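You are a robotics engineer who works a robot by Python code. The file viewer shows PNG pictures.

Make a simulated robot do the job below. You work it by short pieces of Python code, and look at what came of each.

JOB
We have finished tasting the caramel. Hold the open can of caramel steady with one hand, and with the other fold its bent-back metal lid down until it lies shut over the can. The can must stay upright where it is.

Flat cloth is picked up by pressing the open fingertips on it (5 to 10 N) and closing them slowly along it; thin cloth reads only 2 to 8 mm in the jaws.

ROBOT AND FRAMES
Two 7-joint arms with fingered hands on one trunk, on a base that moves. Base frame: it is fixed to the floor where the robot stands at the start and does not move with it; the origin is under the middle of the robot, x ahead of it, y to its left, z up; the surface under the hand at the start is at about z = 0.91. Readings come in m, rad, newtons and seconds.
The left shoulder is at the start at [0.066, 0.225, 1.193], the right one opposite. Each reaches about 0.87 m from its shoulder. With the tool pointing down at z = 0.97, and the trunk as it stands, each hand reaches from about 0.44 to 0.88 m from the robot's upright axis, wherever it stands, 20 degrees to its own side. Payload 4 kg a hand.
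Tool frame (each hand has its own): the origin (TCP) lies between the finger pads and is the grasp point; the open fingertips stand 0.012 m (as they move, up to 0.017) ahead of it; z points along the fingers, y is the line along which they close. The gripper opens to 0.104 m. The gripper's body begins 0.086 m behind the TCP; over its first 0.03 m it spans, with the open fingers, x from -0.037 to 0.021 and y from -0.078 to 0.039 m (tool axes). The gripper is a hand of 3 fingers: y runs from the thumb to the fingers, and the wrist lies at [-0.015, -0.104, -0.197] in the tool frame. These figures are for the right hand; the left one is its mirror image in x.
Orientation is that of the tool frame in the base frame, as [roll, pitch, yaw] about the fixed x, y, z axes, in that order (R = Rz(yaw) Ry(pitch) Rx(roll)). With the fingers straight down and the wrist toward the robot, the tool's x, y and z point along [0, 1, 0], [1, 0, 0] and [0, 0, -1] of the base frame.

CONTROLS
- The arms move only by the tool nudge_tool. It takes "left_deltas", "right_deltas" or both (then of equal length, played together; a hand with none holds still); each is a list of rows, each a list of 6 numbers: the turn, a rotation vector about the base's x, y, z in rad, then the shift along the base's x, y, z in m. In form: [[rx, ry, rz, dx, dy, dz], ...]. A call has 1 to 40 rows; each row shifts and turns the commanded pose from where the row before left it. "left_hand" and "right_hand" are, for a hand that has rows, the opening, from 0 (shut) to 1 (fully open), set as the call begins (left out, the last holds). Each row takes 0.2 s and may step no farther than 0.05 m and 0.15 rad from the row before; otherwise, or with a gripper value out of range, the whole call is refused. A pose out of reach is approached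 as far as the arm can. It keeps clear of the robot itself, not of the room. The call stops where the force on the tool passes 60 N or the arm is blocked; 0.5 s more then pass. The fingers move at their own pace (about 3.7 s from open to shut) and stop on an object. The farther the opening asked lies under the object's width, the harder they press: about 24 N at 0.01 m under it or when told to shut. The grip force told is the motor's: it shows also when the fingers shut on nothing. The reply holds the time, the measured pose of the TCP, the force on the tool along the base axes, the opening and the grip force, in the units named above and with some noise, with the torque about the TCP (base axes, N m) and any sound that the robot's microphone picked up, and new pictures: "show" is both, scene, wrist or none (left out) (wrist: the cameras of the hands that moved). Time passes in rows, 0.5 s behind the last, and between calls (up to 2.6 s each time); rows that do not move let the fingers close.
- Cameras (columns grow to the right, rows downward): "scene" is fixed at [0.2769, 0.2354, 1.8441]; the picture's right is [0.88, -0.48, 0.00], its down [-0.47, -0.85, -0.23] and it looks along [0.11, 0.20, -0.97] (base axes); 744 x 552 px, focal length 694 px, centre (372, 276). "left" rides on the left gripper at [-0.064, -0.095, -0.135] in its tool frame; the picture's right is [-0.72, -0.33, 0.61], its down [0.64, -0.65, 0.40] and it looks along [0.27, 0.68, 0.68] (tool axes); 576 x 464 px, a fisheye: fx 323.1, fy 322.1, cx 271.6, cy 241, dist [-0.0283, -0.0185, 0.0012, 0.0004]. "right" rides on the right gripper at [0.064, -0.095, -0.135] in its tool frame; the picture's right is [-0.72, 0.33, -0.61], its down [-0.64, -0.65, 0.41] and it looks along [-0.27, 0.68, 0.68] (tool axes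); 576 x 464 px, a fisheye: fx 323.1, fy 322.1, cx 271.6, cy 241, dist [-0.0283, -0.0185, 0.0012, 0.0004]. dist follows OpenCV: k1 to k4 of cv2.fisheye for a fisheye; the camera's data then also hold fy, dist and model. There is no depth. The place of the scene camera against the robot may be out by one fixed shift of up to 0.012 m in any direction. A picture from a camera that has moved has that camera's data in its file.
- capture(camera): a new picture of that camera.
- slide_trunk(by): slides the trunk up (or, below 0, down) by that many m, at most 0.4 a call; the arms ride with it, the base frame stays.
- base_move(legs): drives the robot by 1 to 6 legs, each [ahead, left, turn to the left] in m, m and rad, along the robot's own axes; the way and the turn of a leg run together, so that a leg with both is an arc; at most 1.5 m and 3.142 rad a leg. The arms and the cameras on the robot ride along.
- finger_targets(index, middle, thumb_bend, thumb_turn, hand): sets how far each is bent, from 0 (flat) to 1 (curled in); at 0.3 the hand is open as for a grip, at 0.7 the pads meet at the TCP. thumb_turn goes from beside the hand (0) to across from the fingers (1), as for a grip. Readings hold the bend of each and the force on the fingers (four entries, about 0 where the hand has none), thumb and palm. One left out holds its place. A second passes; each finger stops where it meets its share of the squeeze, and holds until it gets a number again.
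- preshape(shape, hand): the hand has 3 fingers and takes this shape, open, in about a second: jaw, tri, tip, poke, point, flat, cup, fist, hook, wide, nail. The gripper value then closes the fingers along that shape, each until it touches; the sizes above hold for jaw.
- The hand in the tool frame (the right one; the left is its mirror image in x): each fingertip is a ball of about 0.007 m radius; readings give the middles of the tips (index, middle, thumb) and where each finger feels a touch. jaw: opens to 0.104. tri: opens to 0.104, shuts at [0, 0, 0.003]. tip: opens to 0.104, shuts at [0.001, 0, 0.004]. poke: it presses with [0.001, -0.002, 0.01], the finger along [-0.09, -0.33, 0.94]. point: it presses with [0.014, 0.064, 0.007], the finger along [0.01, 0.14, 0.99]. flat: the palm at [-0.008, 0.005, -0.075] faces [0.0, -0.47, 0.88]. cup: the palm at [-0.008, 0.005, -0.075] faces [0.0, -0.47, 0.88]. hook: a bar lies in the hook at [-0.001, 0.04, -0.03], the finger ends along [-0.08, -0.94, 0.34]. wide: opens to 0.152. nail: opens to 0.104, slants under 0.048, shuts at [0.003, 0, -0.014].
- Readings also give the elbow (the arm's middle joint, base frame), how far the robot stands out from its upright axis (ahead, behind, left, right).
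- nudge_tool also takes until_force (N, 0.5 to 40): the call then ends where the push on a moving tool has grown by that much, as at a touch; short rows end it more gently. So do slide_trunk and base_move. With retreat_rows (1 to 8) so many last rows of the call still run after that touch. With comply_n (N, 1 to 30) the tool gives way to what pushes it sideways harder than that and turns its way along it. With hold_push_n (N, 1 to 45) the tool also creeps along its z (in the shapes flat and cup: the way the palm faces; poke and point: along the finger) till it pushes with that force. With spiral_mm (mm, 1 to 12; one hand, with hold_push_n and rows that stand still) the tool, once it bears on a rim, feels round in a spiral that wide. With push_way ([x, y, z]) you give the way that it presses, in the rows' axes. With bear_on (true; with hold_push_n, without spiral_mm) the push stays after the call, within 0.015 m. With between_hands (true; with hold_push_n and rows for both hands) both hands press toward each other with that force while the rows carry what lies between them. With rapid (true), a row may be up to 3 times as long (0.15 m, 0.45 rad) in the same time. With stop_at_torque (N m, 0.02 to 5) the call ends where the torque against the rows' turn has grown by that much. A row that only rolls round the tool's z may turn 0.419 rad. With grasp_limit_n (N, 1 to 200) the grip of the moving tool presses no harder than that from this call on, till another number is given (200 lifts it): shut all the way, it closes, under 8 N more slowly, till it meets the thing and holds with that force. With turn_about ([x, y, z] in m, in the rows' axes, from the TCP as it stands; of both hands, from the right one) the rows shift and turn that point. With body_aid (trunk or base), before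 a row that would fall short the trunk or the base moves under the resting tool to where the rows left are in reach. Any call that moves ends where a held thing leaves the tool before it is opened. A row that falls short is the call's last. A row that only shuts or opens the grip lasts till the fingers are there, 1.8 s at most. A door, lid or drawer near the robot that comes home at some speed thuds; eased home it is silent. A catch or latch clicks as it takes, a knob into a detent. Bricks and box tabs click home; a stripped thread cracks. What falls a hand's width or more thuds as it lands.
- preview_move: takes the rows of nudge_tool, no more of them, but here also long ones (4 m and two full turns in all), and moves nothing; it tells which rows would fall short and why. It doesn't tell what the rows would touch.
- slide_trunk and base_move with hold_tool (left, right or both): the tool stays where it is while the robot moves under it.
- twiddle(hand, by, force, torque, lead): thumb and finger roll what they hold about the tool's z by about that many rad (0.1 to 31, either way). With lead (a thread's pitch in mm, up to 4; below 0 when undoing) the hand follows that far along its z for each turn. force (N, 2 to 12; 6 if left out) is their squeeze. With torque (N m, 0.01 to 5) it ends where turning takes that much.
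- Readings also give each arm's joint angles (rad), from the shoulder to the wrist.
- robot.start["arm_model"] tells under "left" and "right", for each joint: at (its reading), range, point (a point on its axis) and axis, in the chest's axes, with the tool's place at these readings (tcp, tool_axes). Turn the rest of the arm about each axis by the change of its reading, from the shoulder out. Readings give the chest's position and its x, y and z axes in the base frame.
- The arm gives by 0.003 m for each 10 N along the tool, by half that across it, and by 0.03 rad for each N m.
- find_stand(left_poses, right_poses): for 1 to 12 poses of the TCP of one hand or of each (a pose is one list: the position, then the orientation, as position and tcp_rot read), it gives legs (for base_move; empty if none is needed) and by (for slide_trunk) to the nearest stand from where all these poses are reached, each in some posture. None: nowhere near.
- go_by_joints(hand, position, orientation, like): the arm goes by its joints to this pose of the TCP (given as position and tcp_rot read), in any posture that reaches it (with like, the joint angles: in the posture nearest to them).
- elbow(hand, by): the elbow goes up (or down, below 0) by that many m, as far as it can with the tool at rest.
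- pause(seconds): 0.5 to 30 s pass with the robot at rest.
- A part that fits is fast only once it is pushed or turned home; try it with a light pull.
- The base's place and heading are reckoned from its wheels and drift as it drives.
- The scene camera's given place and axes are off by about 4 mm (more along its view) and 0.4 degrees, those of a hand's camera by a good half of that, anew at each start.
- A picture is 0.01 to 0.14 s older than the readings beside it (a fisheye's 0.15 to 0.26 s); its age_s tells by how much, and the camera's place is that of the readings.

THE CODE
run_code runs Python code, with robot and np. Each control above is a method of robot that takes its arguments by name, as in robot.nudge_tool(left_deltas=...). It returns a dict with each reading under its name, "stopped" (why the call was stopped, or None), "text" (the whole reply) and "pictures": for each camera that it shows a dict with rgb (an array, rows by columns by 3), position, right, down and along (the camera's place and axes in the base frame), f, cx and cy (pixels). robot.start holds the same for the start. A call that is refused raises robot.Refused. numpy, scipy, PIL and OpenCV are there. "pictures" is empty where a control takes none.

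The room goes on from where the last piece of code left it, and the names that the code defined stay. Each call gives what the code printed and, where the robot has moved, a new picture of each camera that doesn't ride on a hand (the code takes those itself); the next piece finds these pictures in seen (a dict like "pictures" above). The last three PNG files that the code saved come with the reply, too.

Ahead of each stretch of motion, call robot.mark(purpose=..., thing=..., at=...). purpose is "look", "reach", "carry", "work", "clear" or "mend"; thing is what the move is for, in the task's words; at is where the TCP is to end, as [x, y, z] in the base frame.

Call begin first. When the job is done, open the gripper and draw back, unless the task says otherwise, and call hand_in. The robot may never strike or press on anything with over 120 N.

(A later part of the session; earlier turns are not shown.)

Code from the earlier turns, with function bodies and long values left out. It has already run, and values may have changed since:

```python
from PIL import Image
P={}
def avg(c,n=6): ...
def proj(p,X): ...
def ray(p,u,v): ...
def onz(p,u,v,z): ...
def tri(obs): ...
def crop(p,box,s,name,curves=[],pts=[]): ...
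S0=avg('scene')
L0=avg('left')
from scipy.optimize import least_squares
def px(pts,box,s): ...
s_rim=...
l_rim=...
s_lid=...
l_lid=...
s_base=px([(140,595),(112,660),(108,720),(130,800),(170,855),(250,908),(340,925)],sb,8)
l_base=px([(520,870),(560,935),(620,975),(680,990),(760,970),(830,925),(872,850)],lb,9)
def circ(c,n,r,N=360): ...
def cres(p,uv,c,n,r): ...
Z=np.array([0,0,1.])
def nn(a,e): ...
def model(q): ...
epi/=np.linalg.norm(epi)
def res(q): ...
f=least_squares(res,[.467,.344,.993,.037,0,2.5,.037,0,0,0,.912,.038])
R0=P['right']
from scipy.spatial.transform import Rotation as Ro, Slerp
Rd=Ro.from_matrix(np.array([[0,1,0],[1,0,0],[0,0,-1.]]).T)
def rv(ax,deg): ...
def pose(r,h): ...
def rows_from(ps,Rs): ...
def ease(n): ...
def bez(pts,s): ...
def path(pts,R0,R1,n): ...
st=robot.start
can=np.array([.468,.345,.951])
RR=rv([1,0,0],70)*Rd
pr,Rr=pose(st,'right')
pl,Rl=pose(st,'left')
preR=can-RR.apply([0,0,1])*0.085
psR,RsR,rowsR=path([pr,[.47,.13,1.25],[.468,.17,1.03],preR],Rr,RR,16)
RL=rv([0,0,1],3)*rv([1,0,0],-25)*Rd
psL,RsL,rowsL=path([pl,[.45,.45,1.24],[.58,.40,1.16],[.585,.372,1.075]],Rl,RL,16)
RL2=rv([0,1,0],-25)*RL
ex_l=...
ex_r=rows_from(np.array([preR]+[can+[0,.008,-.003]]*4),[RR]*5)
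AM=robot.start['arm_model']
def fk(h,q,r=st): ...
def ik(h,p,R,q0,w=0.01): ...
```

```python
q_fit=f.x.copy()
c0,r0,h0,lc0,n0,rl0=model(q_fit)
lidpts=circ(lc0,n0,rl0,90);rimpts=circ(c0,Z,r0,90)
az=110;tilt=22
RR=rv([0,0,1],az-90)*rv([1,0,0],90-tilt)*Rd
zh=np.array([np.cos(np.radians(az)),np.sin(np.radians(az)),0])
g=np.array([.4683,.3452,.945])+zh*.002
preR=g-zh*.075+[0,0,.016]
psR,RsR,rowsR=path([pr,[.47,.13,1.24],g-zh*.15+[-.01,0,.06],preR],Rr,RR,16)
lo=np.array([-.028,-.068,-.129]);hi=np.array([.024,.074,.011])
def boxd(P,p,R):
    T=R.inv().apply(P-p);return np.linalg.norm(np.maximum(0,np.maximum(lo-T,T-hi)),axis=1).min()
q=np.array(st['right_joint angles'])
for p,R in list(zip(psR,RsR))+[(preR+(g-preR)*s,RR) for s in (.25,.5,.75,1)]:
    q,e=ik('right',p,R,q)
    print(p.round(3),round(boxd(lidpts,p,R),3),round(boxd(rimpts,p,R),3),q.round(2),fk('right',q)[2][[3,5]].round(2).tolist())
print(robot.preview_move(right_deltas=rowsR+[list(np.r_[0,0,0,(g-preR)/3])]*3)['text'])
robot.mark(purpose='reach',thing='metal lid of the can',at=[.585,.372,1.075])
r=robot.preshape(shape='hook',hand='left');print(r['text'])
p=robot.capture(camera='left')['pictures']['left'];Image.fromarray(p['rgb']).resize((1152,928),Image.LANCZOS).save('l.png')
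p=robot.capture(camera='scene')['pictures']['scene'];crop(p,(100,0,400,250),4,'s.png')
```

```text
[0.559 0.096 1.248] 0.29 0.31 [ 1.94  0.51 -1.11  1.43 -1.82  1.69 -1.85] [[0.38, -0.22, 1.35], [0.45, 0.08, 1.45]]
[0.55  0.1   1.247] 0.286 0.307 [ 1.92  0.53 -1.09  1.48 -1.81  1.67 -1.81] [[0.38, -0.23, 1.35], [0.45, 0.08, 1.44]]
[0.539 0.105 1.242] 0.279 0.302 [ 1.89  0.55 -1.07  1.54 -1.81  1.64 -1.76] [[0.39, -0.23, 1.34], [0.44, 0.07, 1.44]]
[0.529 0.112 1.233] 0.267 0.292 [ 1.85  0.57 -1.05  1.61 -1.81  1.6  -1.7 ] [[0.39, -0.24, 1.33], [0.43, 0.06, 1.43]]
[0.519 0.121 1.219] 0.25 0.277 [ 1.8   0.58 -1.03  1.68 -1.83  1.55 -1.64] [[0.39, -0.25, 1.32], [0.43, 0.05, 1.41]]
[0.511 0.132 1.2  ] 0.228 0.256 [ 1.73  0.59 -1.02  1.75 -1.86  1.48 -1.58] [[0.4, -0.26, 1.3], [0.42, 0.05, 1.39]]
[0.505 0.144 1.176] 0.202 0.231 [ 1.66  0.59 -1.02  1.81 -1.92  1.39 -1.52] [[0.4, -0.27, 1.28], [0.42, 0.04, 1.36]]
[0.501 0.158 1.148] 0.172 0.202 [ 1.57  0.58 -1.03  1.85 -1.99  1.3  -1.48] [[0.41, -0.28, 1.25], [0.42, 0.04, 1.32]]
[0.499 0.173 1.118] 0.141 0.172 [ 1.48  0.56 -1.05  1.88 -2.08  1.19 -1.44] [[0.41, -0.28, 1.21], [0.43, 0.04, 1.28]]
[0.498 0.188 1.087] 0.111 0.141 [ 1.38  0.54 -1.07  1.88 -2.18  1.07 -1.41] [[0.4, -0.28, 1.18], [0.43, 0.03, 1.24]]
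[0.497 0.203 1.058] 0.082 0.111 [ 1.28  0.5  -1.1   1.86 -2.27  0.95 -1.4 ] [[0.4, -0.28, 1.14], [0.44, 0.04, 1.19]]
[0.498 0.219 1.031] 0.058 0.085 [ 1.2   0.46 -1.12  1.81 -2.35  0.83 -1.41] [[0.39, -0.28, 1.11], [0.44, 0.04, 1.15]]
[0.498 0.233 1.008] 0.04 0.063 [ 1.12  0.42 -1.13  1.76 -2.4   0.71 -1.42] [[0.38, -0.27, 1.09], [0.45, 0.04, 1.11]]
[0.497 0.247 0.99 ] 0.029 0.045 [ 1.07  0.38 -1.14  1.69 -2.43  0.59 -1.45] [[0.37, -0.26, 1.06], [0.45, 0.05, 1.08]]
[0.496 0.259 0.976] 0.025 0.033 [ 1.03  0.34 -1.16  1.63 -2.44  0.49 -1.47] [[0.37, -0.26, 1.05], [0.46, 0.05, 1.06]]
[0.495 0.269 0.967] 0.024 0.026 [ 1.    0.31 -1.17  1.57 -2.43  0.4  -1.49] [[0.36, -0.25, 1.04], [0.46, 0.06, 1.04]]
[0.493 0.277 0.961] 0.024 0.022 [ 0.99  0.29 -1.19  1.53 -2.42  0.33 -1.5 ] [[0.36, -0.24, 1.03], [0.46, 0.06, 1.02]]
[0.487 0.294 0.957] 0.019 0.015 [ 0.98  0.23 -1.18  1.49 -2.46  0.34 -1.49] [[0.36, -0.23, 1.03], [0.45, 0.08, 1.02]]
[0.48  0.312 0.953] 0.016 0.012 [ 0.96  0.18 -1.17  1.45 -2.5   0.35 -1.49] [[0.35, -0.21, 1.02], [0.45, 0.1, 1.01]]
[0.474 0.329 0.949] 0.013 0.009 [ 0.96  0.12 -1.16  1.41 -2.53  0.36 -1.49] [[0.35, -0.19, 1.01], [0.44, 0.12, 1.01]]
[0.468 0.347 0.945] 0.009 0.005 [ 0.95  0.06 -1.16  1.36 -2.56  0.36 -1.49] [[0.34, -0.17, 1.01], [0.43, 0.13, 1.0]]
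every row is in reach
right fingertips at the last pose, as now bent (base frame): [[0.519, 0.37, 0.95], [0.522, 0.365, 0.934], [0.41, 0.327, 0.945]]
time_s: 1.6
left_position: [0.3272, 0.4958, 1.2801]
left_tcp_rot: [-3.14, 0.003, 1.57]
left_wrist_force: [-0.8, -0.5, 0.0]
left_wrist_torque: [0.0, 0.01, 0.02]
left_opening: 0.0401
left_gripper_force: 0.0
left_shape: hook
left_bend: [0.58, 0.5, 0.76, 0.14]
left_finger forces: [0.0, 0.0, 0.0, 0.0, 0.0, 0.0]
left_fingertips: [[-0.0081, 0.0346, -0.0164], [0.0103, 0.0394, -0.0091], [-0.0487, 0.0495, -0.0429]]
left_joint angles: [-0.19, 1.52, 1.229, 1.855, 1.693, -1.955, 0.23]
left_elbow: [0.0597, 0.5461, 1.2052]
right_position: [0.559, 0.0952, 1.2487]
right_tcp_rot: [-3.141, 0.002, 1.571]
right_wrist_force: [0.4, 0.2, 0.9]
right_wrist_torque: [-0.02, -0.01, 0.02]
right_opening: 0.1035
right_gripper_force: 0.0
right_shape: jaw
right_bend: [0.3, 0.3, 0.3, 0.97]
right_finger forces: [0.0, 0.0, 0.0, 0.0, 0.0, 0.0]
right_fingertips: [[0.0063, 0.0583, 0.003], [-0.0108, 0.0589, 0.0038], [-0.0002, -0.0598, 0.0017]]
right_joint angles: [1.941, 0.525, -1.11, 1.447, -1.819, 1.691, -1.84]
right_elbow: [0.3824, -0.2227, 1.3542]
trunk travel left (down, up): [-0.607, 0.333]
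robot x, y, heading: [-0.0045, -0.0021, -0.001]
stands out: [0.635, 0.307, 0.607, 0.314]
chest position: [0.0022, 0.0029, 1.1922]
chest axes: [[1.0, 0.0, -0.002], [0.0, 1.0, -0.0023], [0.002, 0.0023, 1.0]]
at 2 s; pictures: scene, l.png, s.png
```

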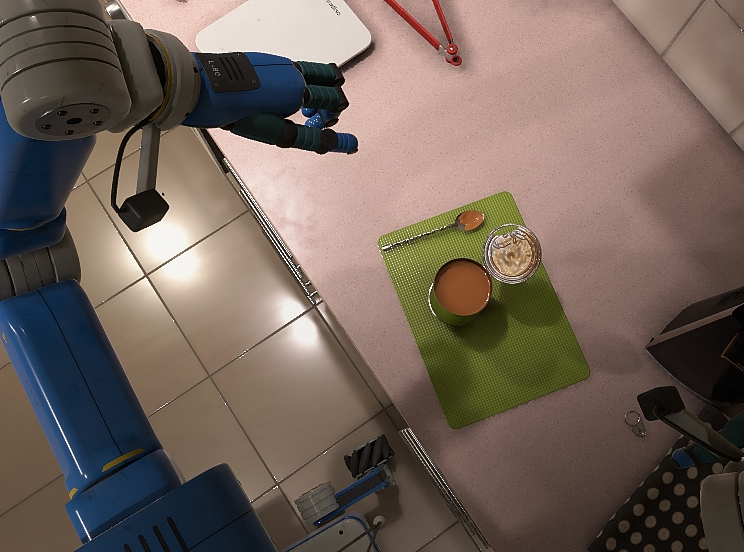

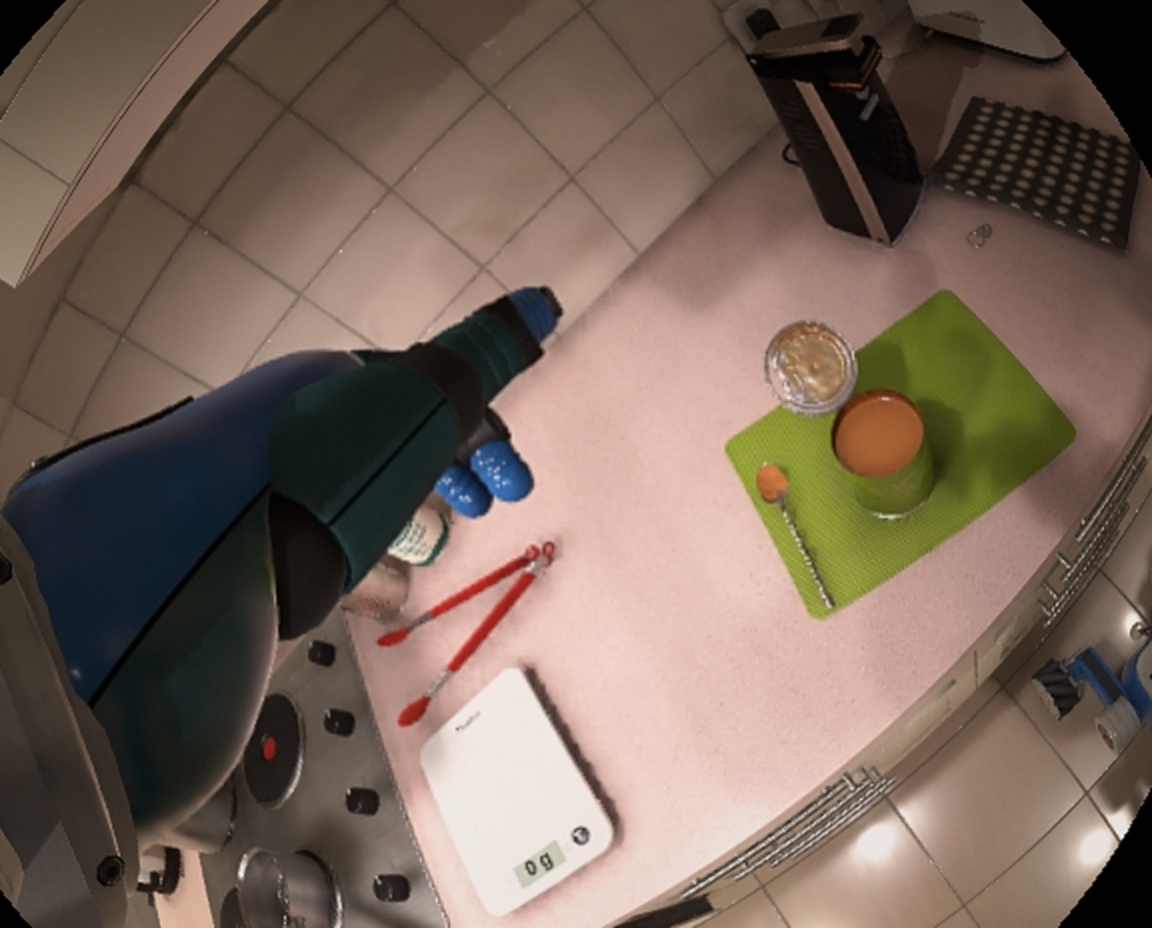

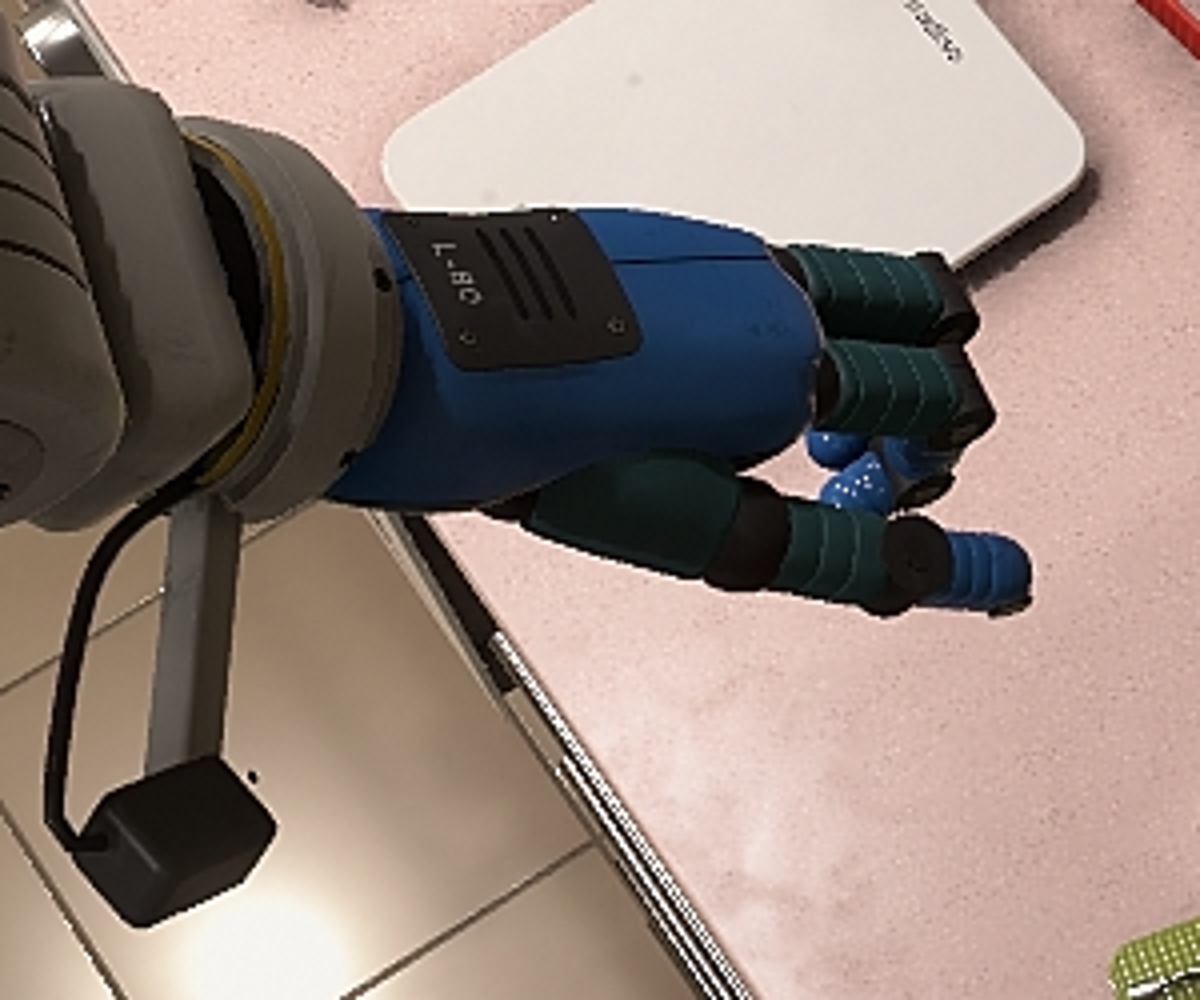

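```python
cur=r
tipsL=np.array(cur['left_fingertips']);tmid=tipsL[:2].mean(0)
def arc_pose(h,azl,th,s,R,tips,gap=0.0):
    # TCP pose so that the nearer fingertip touches the lid's outer face at angle th, mid-tips at s from the hinge
    u=np.array([np.cos(azl),np.sin(azl),0]);t=np.radians(th)
    e=-u*np.cos(t)+Z*np.sin(t);n=u*np.sin(t)+Z*np.cos(t)
    T=R.apply(tips[:2]);m=T.mean(0);d=((T-m)@n).min()
    return h+e*s+n*(0.0075+gap-d)-m
for lean,pend in ((0,0),(0,20),(10,20),(15,20)):
    RL=rv([0,0,1],3)*rv([1,0,0],-lean)*Rd
    preL=np.array([.597,.352,1.075])-RL.apply(tmid)
    psL,RsL,rowsL=path([pl,[.43,.45,1.25],preL+[0,.02,.07],preL],Rl,RL,16)
    ps=[preL,preL+[0,0,-.055]];Rs=[RL,RL]
    for k in np.linspace(0,1,12):
        R=rv([0,1,0],-pend*k)*RL;Rs.append(R);ps.append(arc_pose(h0,.054,142*(1-k),.062-.01*k,R,tipsL))
    print(lean,pend,robot.preview_move(left_deltas=rowsL+rows_from(ps,Rs),right_deltas=rowsR+[list(np.r_[0,0,0,g-preR])]+[[0]*6]*12)['text'])
    q=np.array(cur['left_joint angles'])
    for i,(a,b) in enumerate(zip(list(psL)+ps,list(RsL)+Rs)):
        q,e=ik('left',a,b,q)
        if i in(16,19,25,30):print('  ',q.round(2),fk('left',q)[2][[3,5]].round(2).tolist())
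```

```text
0 0 every row is in reach
left fingertips at the last pose, as now bent (base frame): [[0.452, 0.334, 1.007], [0.456, 0.352, 1.0], [0.469, 0.294, 1.034]]
right fingertips at the last pose, as now bent (base frame): [[0.519, 0.37, 0.95], [0.522, 0.365, 0.934], [0.41, 0.327, 0.945]]
   [-0.71  2.31  0.57  1.88  1.61 -0.63  0.83] [[0.17, 0.46, 1.38], [0.46, 0.36, 1.26]]
   [-0.78  2.25  0.53  2.03  1.31 -0.58  1.08] [[0.17, 0.48, 1.36], [0.42, 0.36, 1.2]]
   [-0.6   1.86  0.58  2.29  1.25 -0.93  0.97] [[0.09, 0.53, 1.29], [0.35, 0.35, 1.23]]
   [-0.66  1.75  0.52  2.4   1.06 -0.94  1.04] [[0.06, 0.54, 1.26], [0.31, 0.35, 1.19]]
0 20 every row is in reach
left fingertips at the last pose, as now bent (base frame): [[0.451, 0.334, 1.005], [0.458, 0.352, 1.0], [0.458, 0.294, 1.036]]
right fingertips at the last pose, as now bent (base frame): [[0.519, 0.37, 0.95], [0.522, 0.365, 0.934], [0.41, 0.327, 0.945]]
   [-0.71  2.31  0.57  1.88  1.61 -0.63  0.83] [[0.17, 0.46, 1.38], [0.46, 0.36, 1.26]]
   [-0.78  2.25  0.53  2.03  1.31 -0.58  1.08] [[0.17, 0.48, 1.36], [0.42, 0.36, 1.2]]
   [-0.67  1.74  0.59  2.39  0.91 -0.86  1.13] [[0.06, 0.54, 1.26], [0.32, 0.35, 1.2]]
   [-1.14  1.73  0.68  2.5   0.18 -0.73  1.64] [[0.04, 0.54, 1.27], [0.26, 0.35, 1.13]]
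10 20 every row is in reach
left fingertips at the last pose, as now bent (base frame): [[0.451, 0.334, 1.008], [0.458, 0.351, 1.0], [0.455, 0.299, 1.046]]
right fingertips at the last pose, as now bent (base frame): [[0.519, 0.37, 0.95], [0.522, 0.365, 0.934], [0.41, 0.327, 0.945]]
   [-0.71  2.26  0.53  1.85  1.85 -0.52  0.66] [[0.16, 0.48, 1.37], [0.45, 0.39, 1.25]]
   [-0.72  2.22  0.43  1.98  1.55 -0.41  0.9 ] [[0.16, 0.49, 1.36], [0.42, 0.39, 1.2]]
   [-0.65  1.62  0.57  2.34  1.08 -0.75  0.97] [[0.04, 0.54, 1.23], [0.32, 0.39, 1.19]]
   [-0.7   1.31  0.42  2.47  0.66 -0.66  0.98] [[-0.03, 0.53, 1.15], [0.26, 0.38, 1.12]]
15 20 every row is in reach
left fingertips at the last pose, as now bent (base frame): [[0.451, 0.335, 1.009], [0.458, 0.351, 1.0], [0.454, 0.303, 1.049]]
right fingertips at the last pose, as now bent (base frame): [[0.519, 0.37, 0.95], [0.522, 0.365, 0.934], [0.41, 0.327, 0.945]]
   [-0.72  2.23  0.53  1.82  2.   -0.49  0.54] [[0.16, 0.48, 1.36], [0.45, 0.41, 1.25]]
   [-0.7   2.22  0.37  1.96  1.76 -0.32  0.74] [[0.15, 0.49, 1.35], [0.42, 0.4, 1.19]]
   [-0.64  1.56  0.56  2.31  1.18 -0.7   0.87] [[0.03, 0.54, 1.21], [0.32, 0.4, 1.19]]
   [-0.71  1.26  0.44  2.43  0.81 -0.58  0.85] [[-0.03, 0.53, 1.14], [0.26, 0.4, 1.12]]
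at 2 s; pictures: scene
```

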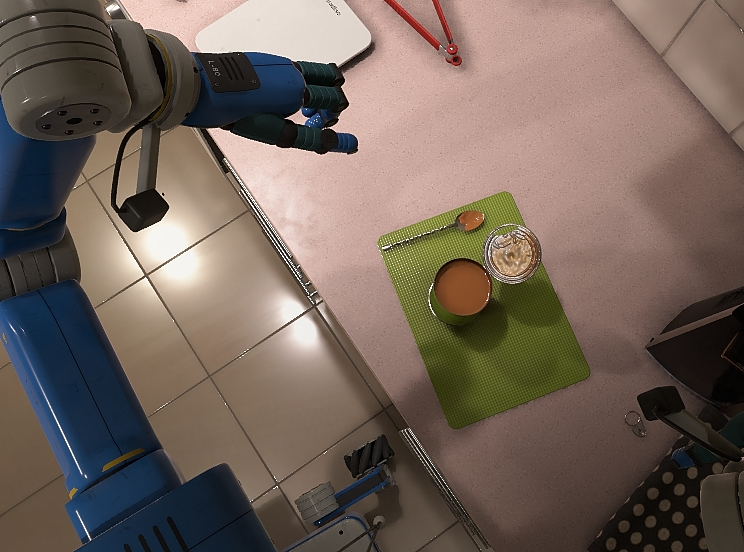

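```python
RL0=rv([0,0,1],3)*rv([1,0,0],-8)*Rd
RL=rv([0,1,0],8)*RL0
preL=np.array([.595,.353,1.075])-RL.apply(tmid)
pl,Rl=pose(cur,'left');pr,Rr=pose(cur,'right')
psL,RsL,rowsL=path([pl,[.43,.45,1.25],preL+[0,.02,.07],preL],Rl,RL,18)
psR,RsR,rowsR=path([pr,[.47,.13,1.24],g-zh*.15+[-.01,0,.06],preR],Rr,RR,18)
robot.mark(purpose='reach',thing='open can of caramel',at=list(preR))
cur=robot.nudge_tool(left_deltas=rowsL,right_deltas=rowsR);print(cur['text'])
cmd={'left':[preL.copy(),RL],'right':[preR.copy(),RR]}
print(preL,preR)
L1=avg('left',3);R1=avg('right',3)
basepts=circ(np.r_[c0[:2],.9117],Z,r0,90)
crop(L1,(0,0,576,464),2,'l.png',[lidpts,rimpts]);crop(R1,(0,0,576,464),2,'r.png',[lidpts,rimpts,basepts])
```

```text
time_s: 6.5
left_position: [0.5568, 0.3459, 1.0694]
left_tcp_rot: [-3.008, 0.124, 1.644]
left_wrist_force: [0.4, 0.2, -0.3]
left_wrist_torque: [-0.01, 0.0, 0.01]
left_opening: 0.0401
left_gripper_force: 0.2
left_shape: hook
left_bend: [0.59, 0.52, 0.73, 0.14]
left_finger forces: [0.0, 0.1, 0.0, 0.1, 0.0, 0.0]
left_fingertips: [[-0.0071, 0.0333, -0.0166], [0.0105, 0.0372, -0.0103], [-0.0485, 0.0498, -0.0415]]
left_joint angles: [-0.764, 2.311, 0.637, 1.758, 1.976, -0.721, 0.562]
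left_elbow: [0.1801, 0.4678, 1.3707]
right_position: [0.4925, 0.2762, 0.9597]
right_tcp_rot: [3.138, -1.189, 1.925]
right_wrist_force: [0.8, 0.0, -0.8]
right_wrist_torque: [0.03, 0.01, -0.03]
right_opening: 0.1035
right_gripper_force: 0.0
right_shape: jaw
right_bend: [0.3, 0.3, 0.3, 0.97]
right_finger forces: [0.1, 0.0, 0.0, 0.0, 0.0, 0.0]
right_fingertips: [[0.0063, 0.0583, 0.003], [-0.0108, 0.0589, 0.0038], [-0.0002, -0.0598, 0.0017]]
right_joint angles: [0.99, 0.3, -1.192, 1.552, -2.454, 0.328, -1.463]
right_elbow: [0.362, -0.2429, 1.0347]
left joints allow a turn about the tool's z of: [0.873, -1.222]
right joints allow a turn about the tool's z of: [2.269, -1.571]
trunk travel left (down, up): [-0.607, 0.333]
robot x, y, heading: [-0.0045, -0.0021, -0.001]
stands out: [0.639, 0.306, 0.545, 0.308]
chest position: [0.0039, 0.0017, 1.1924]
chest axes: [[1.0, 0.0, -0.0023], [0.0, 1.0, -0.0017], [0.0023, 0.0017, 1.0]]
[0.55682283 0.34820374 1.06777005] [0.49326747 0.27660244 0.961     ]
at 6 s; pictures: scene, l.png, r.png
```

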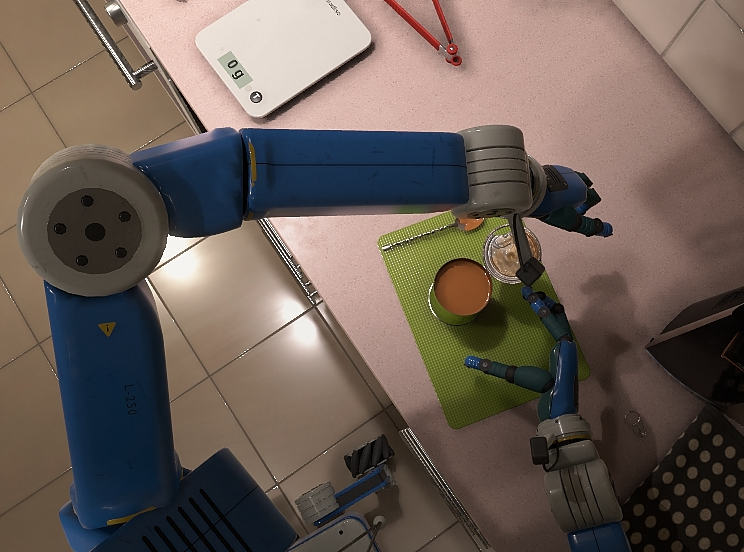

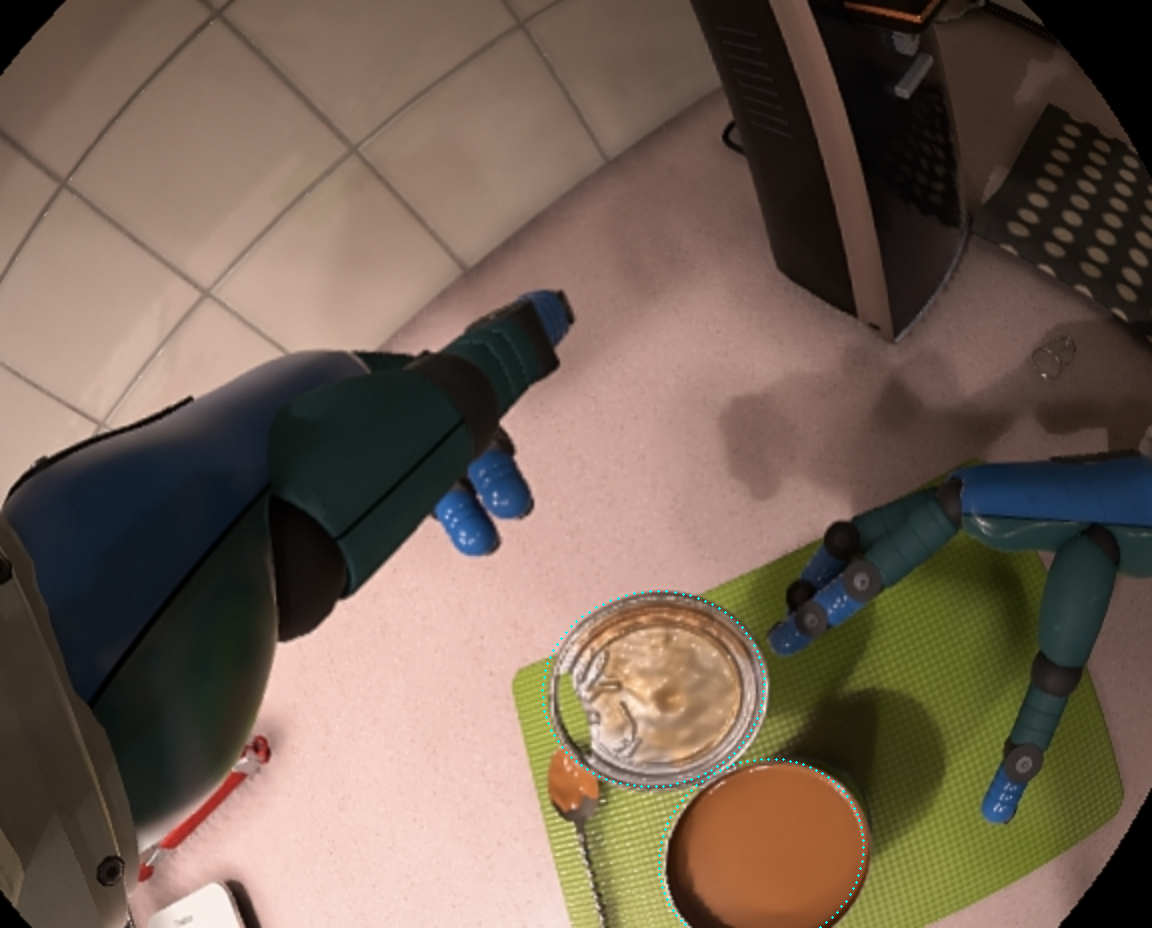

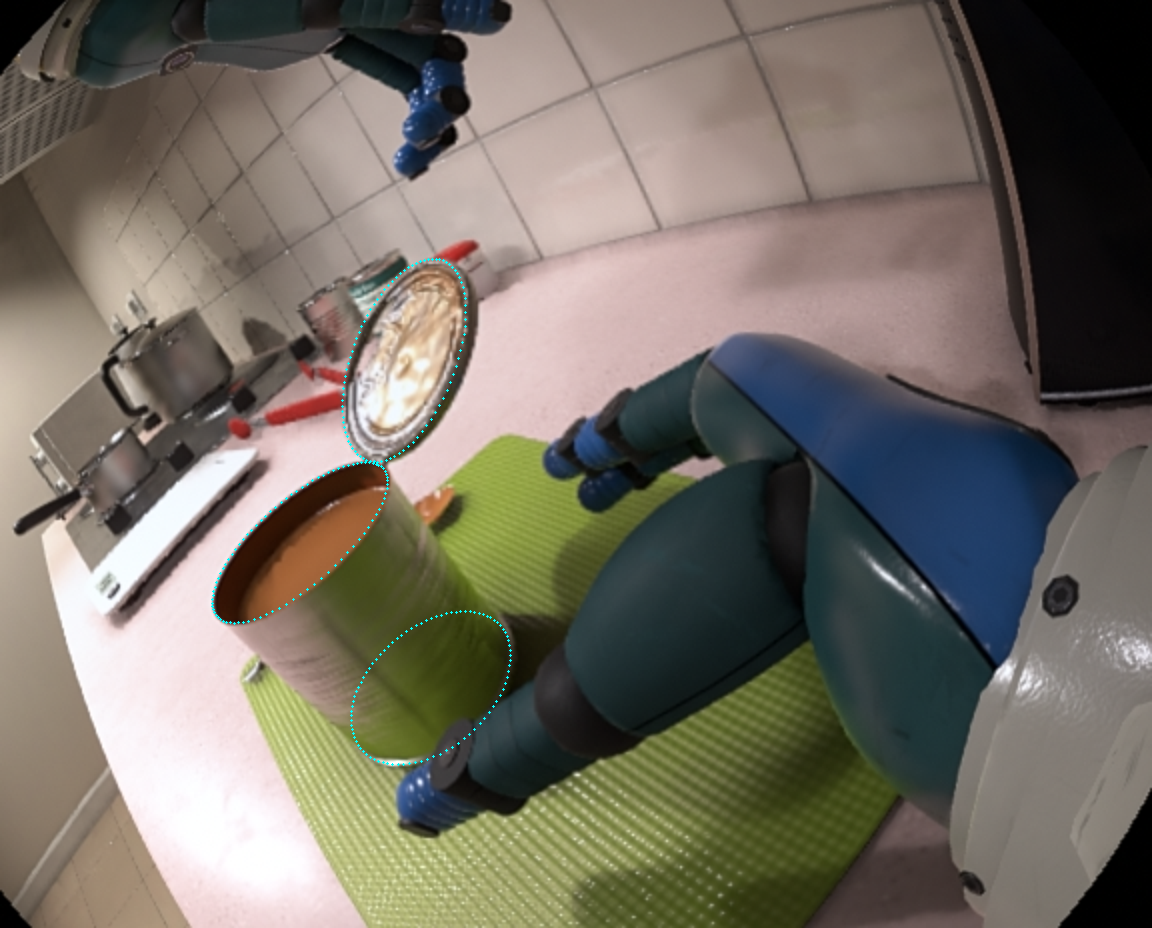

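```python
g=np.array([.4686,.3445,.9462])+zh*.001
ps,Rs,rows=path([preR,g],RR,RR,7)
robot.mark(purpose='reach',thing='open can of caramel',at=list(g))
cur=robot.nudge_tool(right_deltas=rows,right_hand=0.93);cmd['right'][0]=g.copy()
print(cur['stopped'],cur['right_position'],cur['right_wrist_force'],cur['right_opening'],cur['right_finger forces'])
if cur['stopped'] is None and np.linalg.norm(cur['right_wrist_force'])<3 and np.linalg.norm(np.array(cur['right_position'])-g)<.004:
    cur=robot.nudge_tool(right_deltas=[[0]*6]*2,right_hand=0.0,grasp_limit_n=15)
print(cur['text'])
L2=avg('left',2);R2=avg('right',2)
crop(L2,(0,0,576,464),2,'l.png',[lidpts,rimpts]);crop(R2,(0,0,576,464),2,'r.png',[lidpts,rimpts])
```

```text
None [0.4673, 0.345, 0.9471] [-0.2, -0.2, -0.2] 0.0969 [0.0, 0.0, 0.0, 0.0, 0.1, 0.0]
time_s: 10.4
left_position: [0.5572, 0.3461, 1.0692]
left_tcp_rot: [-3.008, 0.126, 1.644]
left_wrist_force: [-0.1, -0.3, -0.1]
left_mean force: [0.07, -0.04, -0.15]
left_wrist_torque: [-0.01, -0.02, 0.01]
left_opening: 0.0401
left_gripper_force: 0.0
left_shape: hook
left_bend: [0.59, 0.52, 0.73, 0.14]
left_finger forces: [0.0, 0.0, 0.0, 0.0, 0.0, 0.1]
left_fingertips: [[-0.0071, 0.0333, -0.0166], [0.0105, 0.0372, -0.0103], [-0.0485, 0.0498, -0.0415]]
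left_joint angles: [-0.764, 2.313, 0.637, 1.758, 1.976, -0.721, 0.562]
left_elbow: [0.1801, 0.4678, 1.3707]
right_position: [0.4675, 0.345, 0.9467]
right_tcp_rot: [-3.14, -1.189, 1.922]
right_wrist_force: [0.0, 0.6, -0.6]
right_mean force: [0.17, 0.49, -0.12]
right_wrist_torque: [-0.06, -0.01, 0.04]
right_opening: 0.0657
right_gripper_force: 15.3
right_shape: jaw
right_bend: [0.44, 0.43, 0.46, 0.99]
right_finger forces: [9.4, 5.2, 0.0, 0.1, 14.2, 0.0]
right_fingertips: [[0.0062, 0.0412, 0.0039], [-0.0111, 0.0434, 0.0035], [0.0006, -0.0394, 0.0032]]
right_touch: [[0.006, 0.0378, 0.0], [-0.0111, 0.038, 0.0037], [-0.0002, -0.0348, 0.0035]]
right_joint angles: [0.949, 0.079, -1.162, 1.396, -2.583, 0.37, -1.459]
right_elbow: [0.3424, -0.1785, 1.0124]
right joints allow a turn about the tool's z of: [1.745, -1.396]
trunk travel left (down, up): [-0.607, 0.333]
robot x, y, heading: [-0.0045, -0.0021, -0.001]
stands out: [0.64, 0.306, 0.546, 0.295]
chest position: [0.0031, 0.0031, 1.1924]
chest axes: [[1.0, 0.0, -0.0026], [0.0, 1.0, -0.0023], [0.0026, 0.0023, 1.0]]
at 10 s; pictures: scene, l.png, r.png
```

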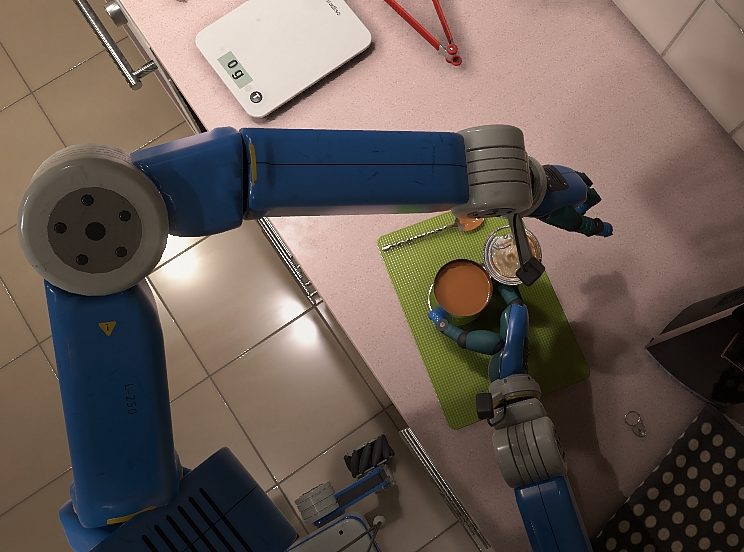

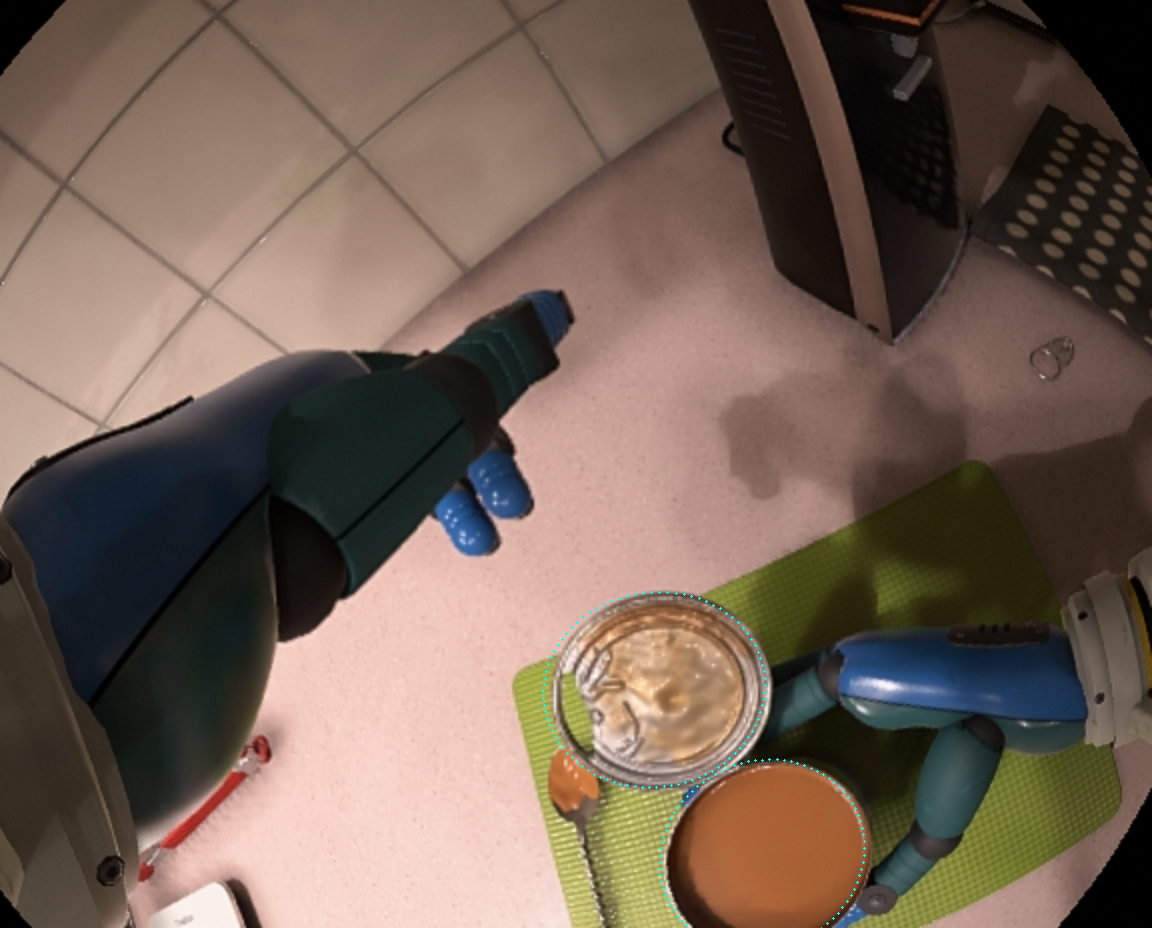

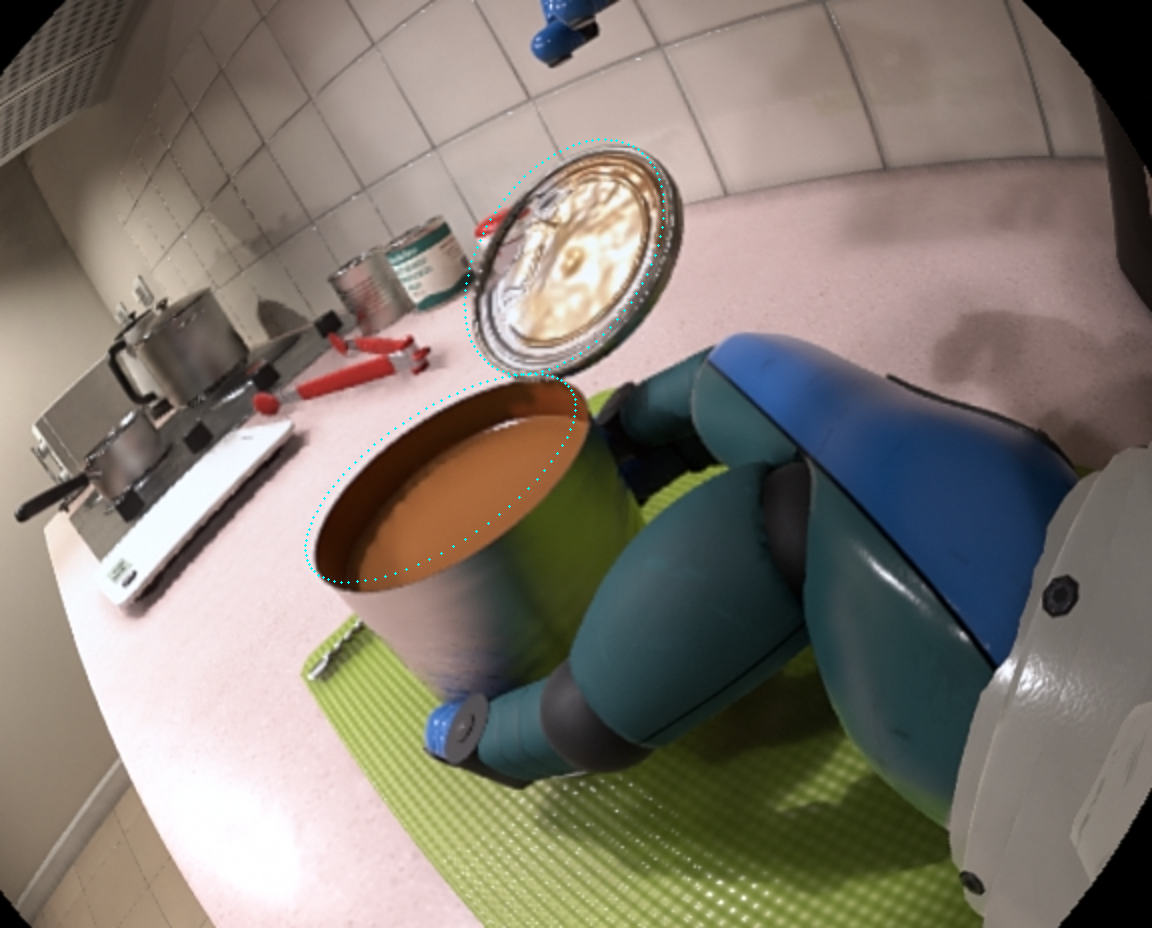

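```python
tipsL=np.array(cur['left_fingertips']);tmid=tipsL[:2].mean(0)
H=np.array([.5068,.3445,.9915]);azl=.045
off=np.array(cur['left_position'])-cmd['left'][0]
def Rth(th): return rv([0,1,0],8-20*(142-min(th,142))/142)*RL0
def sth(th): return .062-.009*(142-min(th,142))/142
def P_(th,gap=.002): return arc_pose(H,azl,th,sth(th),Rth(th),tipsL,gap)-off
p0=cmd['left'][0];tp=lambda x:np.array(x)-RL.apply(tmid)-off
s=np.linspace(0,1,10)
ps=list(bez([p0,tp([.595,.348,1.035]),tp([.592,.347,1.008]),P_(146)],s));Rs=[RL]*10
for th in np.arange(141,79,-6.):
    ps.append(P_(th));Rs.append(Rth(th))
for p,R in zip(ps,Rs):
    T=R.apply(tipsL)+p+off;print(T[:2].round(3).tolist(),round(min(np.linalg.norm(lidpts-t,axis=1).min() for t in T),3))
robot.mark(purpose='work',thing='metal lid of the can',at=list(ps[-1]))
cur=robot.nudge_tool(left_deltas=rows_from(ps,Rs));cmd['left']=[ps[-1],Rs[-1]]
def brief(r):
    for k in ['stopped','time_s']+[h+'_'+x for h in('left','right') for x in('position','tcp_rot','wrist_force','mean force','finger forces','fingertips','touch','opening')]:
        if k in r: print(k,r[k])
    print([l for l in r['text'].split('\n') if 'sound' in l or 'heard' in l])
brief(cur)
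L3=avg('left',2);R3=avg('right',2)
crop(L3,(0,0,576,464),2,'l.png');crop(R3,(0,0,576,464),2,'r.png',[rimpts])
```

```text
[[0.593, 0.343, 1.082], [0.595, 0.36, 1.073]] 0.045
[[0.593, 0.342, 1.068], [0.595, 0.359, 1.059]] 0.036
[[0.593, 0.341, 1.056], [0.595, 0.358, 1.047]] 0.029
[[0.592, 0.34, 1.045], [0.594, 0.357, 1.036]] 0.026
[[0.59, 0.34, 1.036], [0.592, 0.357, 1.027]] 0.023
[[0.588, 0.339, 1.029], [0.59, 0.356, 1.02]] 0.022
[[0.584, 0.339, 1.023], [0.586, 0.356, 1.014]] 0.022
[[0.579, 0.339, 1.019], [0.581, 0.356, 1.01]] 0.021
[[0.573, 0.339, 1.018], [0.575, 0.356, 1.009]] 0.019
[[0.565, 0.339, 1.019], [0.567, 0.356, 1.01]] 0.017
[[0.563, 0.339, 1.024], [0.564, 0.355, 1.015]] 0.012
[[0.559, 0.339, 1.03], [0.561, 0.355, 1.021]] 0.009
[[0.555, 0.338, 1.035], [0.557, 0.355, 1.026]] 0.011
[[0.55, 0.338, 1.04], [0.552, 0.355, 1.031]] 0.016
[[0.545, 0.338, 1.044], [0.547, 0.355, 1.035]] 0.02
[[0.539, 0.338, 1.047], [0.541, 0.354, 1.039]] 0.025
[[0.533, 0.337, 1.05], [0.535, 0.354, 1.042]] 0.032
[[0.526, 0.337, 1.053], [0.529, 0.354, 1.044]] 0.038
[[0.52, 0.337, 1.054], [0.523, 0.354, 1.045]] 0.044
[[0.513, 0.336, 1.055], [0.516, 0.353, 1.046]] 0.05
[[0.507, 0.336, 1.055], [0.51, 0.353, 1.046]] 0.053
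stopped None
time_s 14.8
left_position [0.4738, 0.3395, 1.0378]
left_tcp_rot [3.125, 0.137, 1.623]
left_wrist_force [0.2, -0.4, -0.3]
left_finger forces [0.3, 0.0, 0.1, 0.0, 0.1, 0.0]
left_fingertips [[-0.0071, 0.0333, -0.0166], [0.0105, 0.0372, -0.0103], [-0.0485, 0.0498, -0.0415]]
left_opening 0.0401
right_position [0.4674, 0.3449, 0.9469]
right_tcp_rot [3.138, -1.189, 1.925]
right_wrist_force [-0.9, 0.7, -0.3]
right_finger forces [8.5, 5.6, 0.0, 0.0, 14.1, 0.0]
right_fingertips [[0.0062, 0.0412, 0.0039], [-0.0111, 0.0434, 0.0035], [0.0006, -0.0394, 0.0032]]
right_touch [[0.005, 0.0379, 0.0005], [-0.0112, 0.0383, 0.0042], [-0.0001, -0.0344, 0.0025]]
right_opening 0.0662
[]
at 15 s; pictures: scene, l.png, r.png
```

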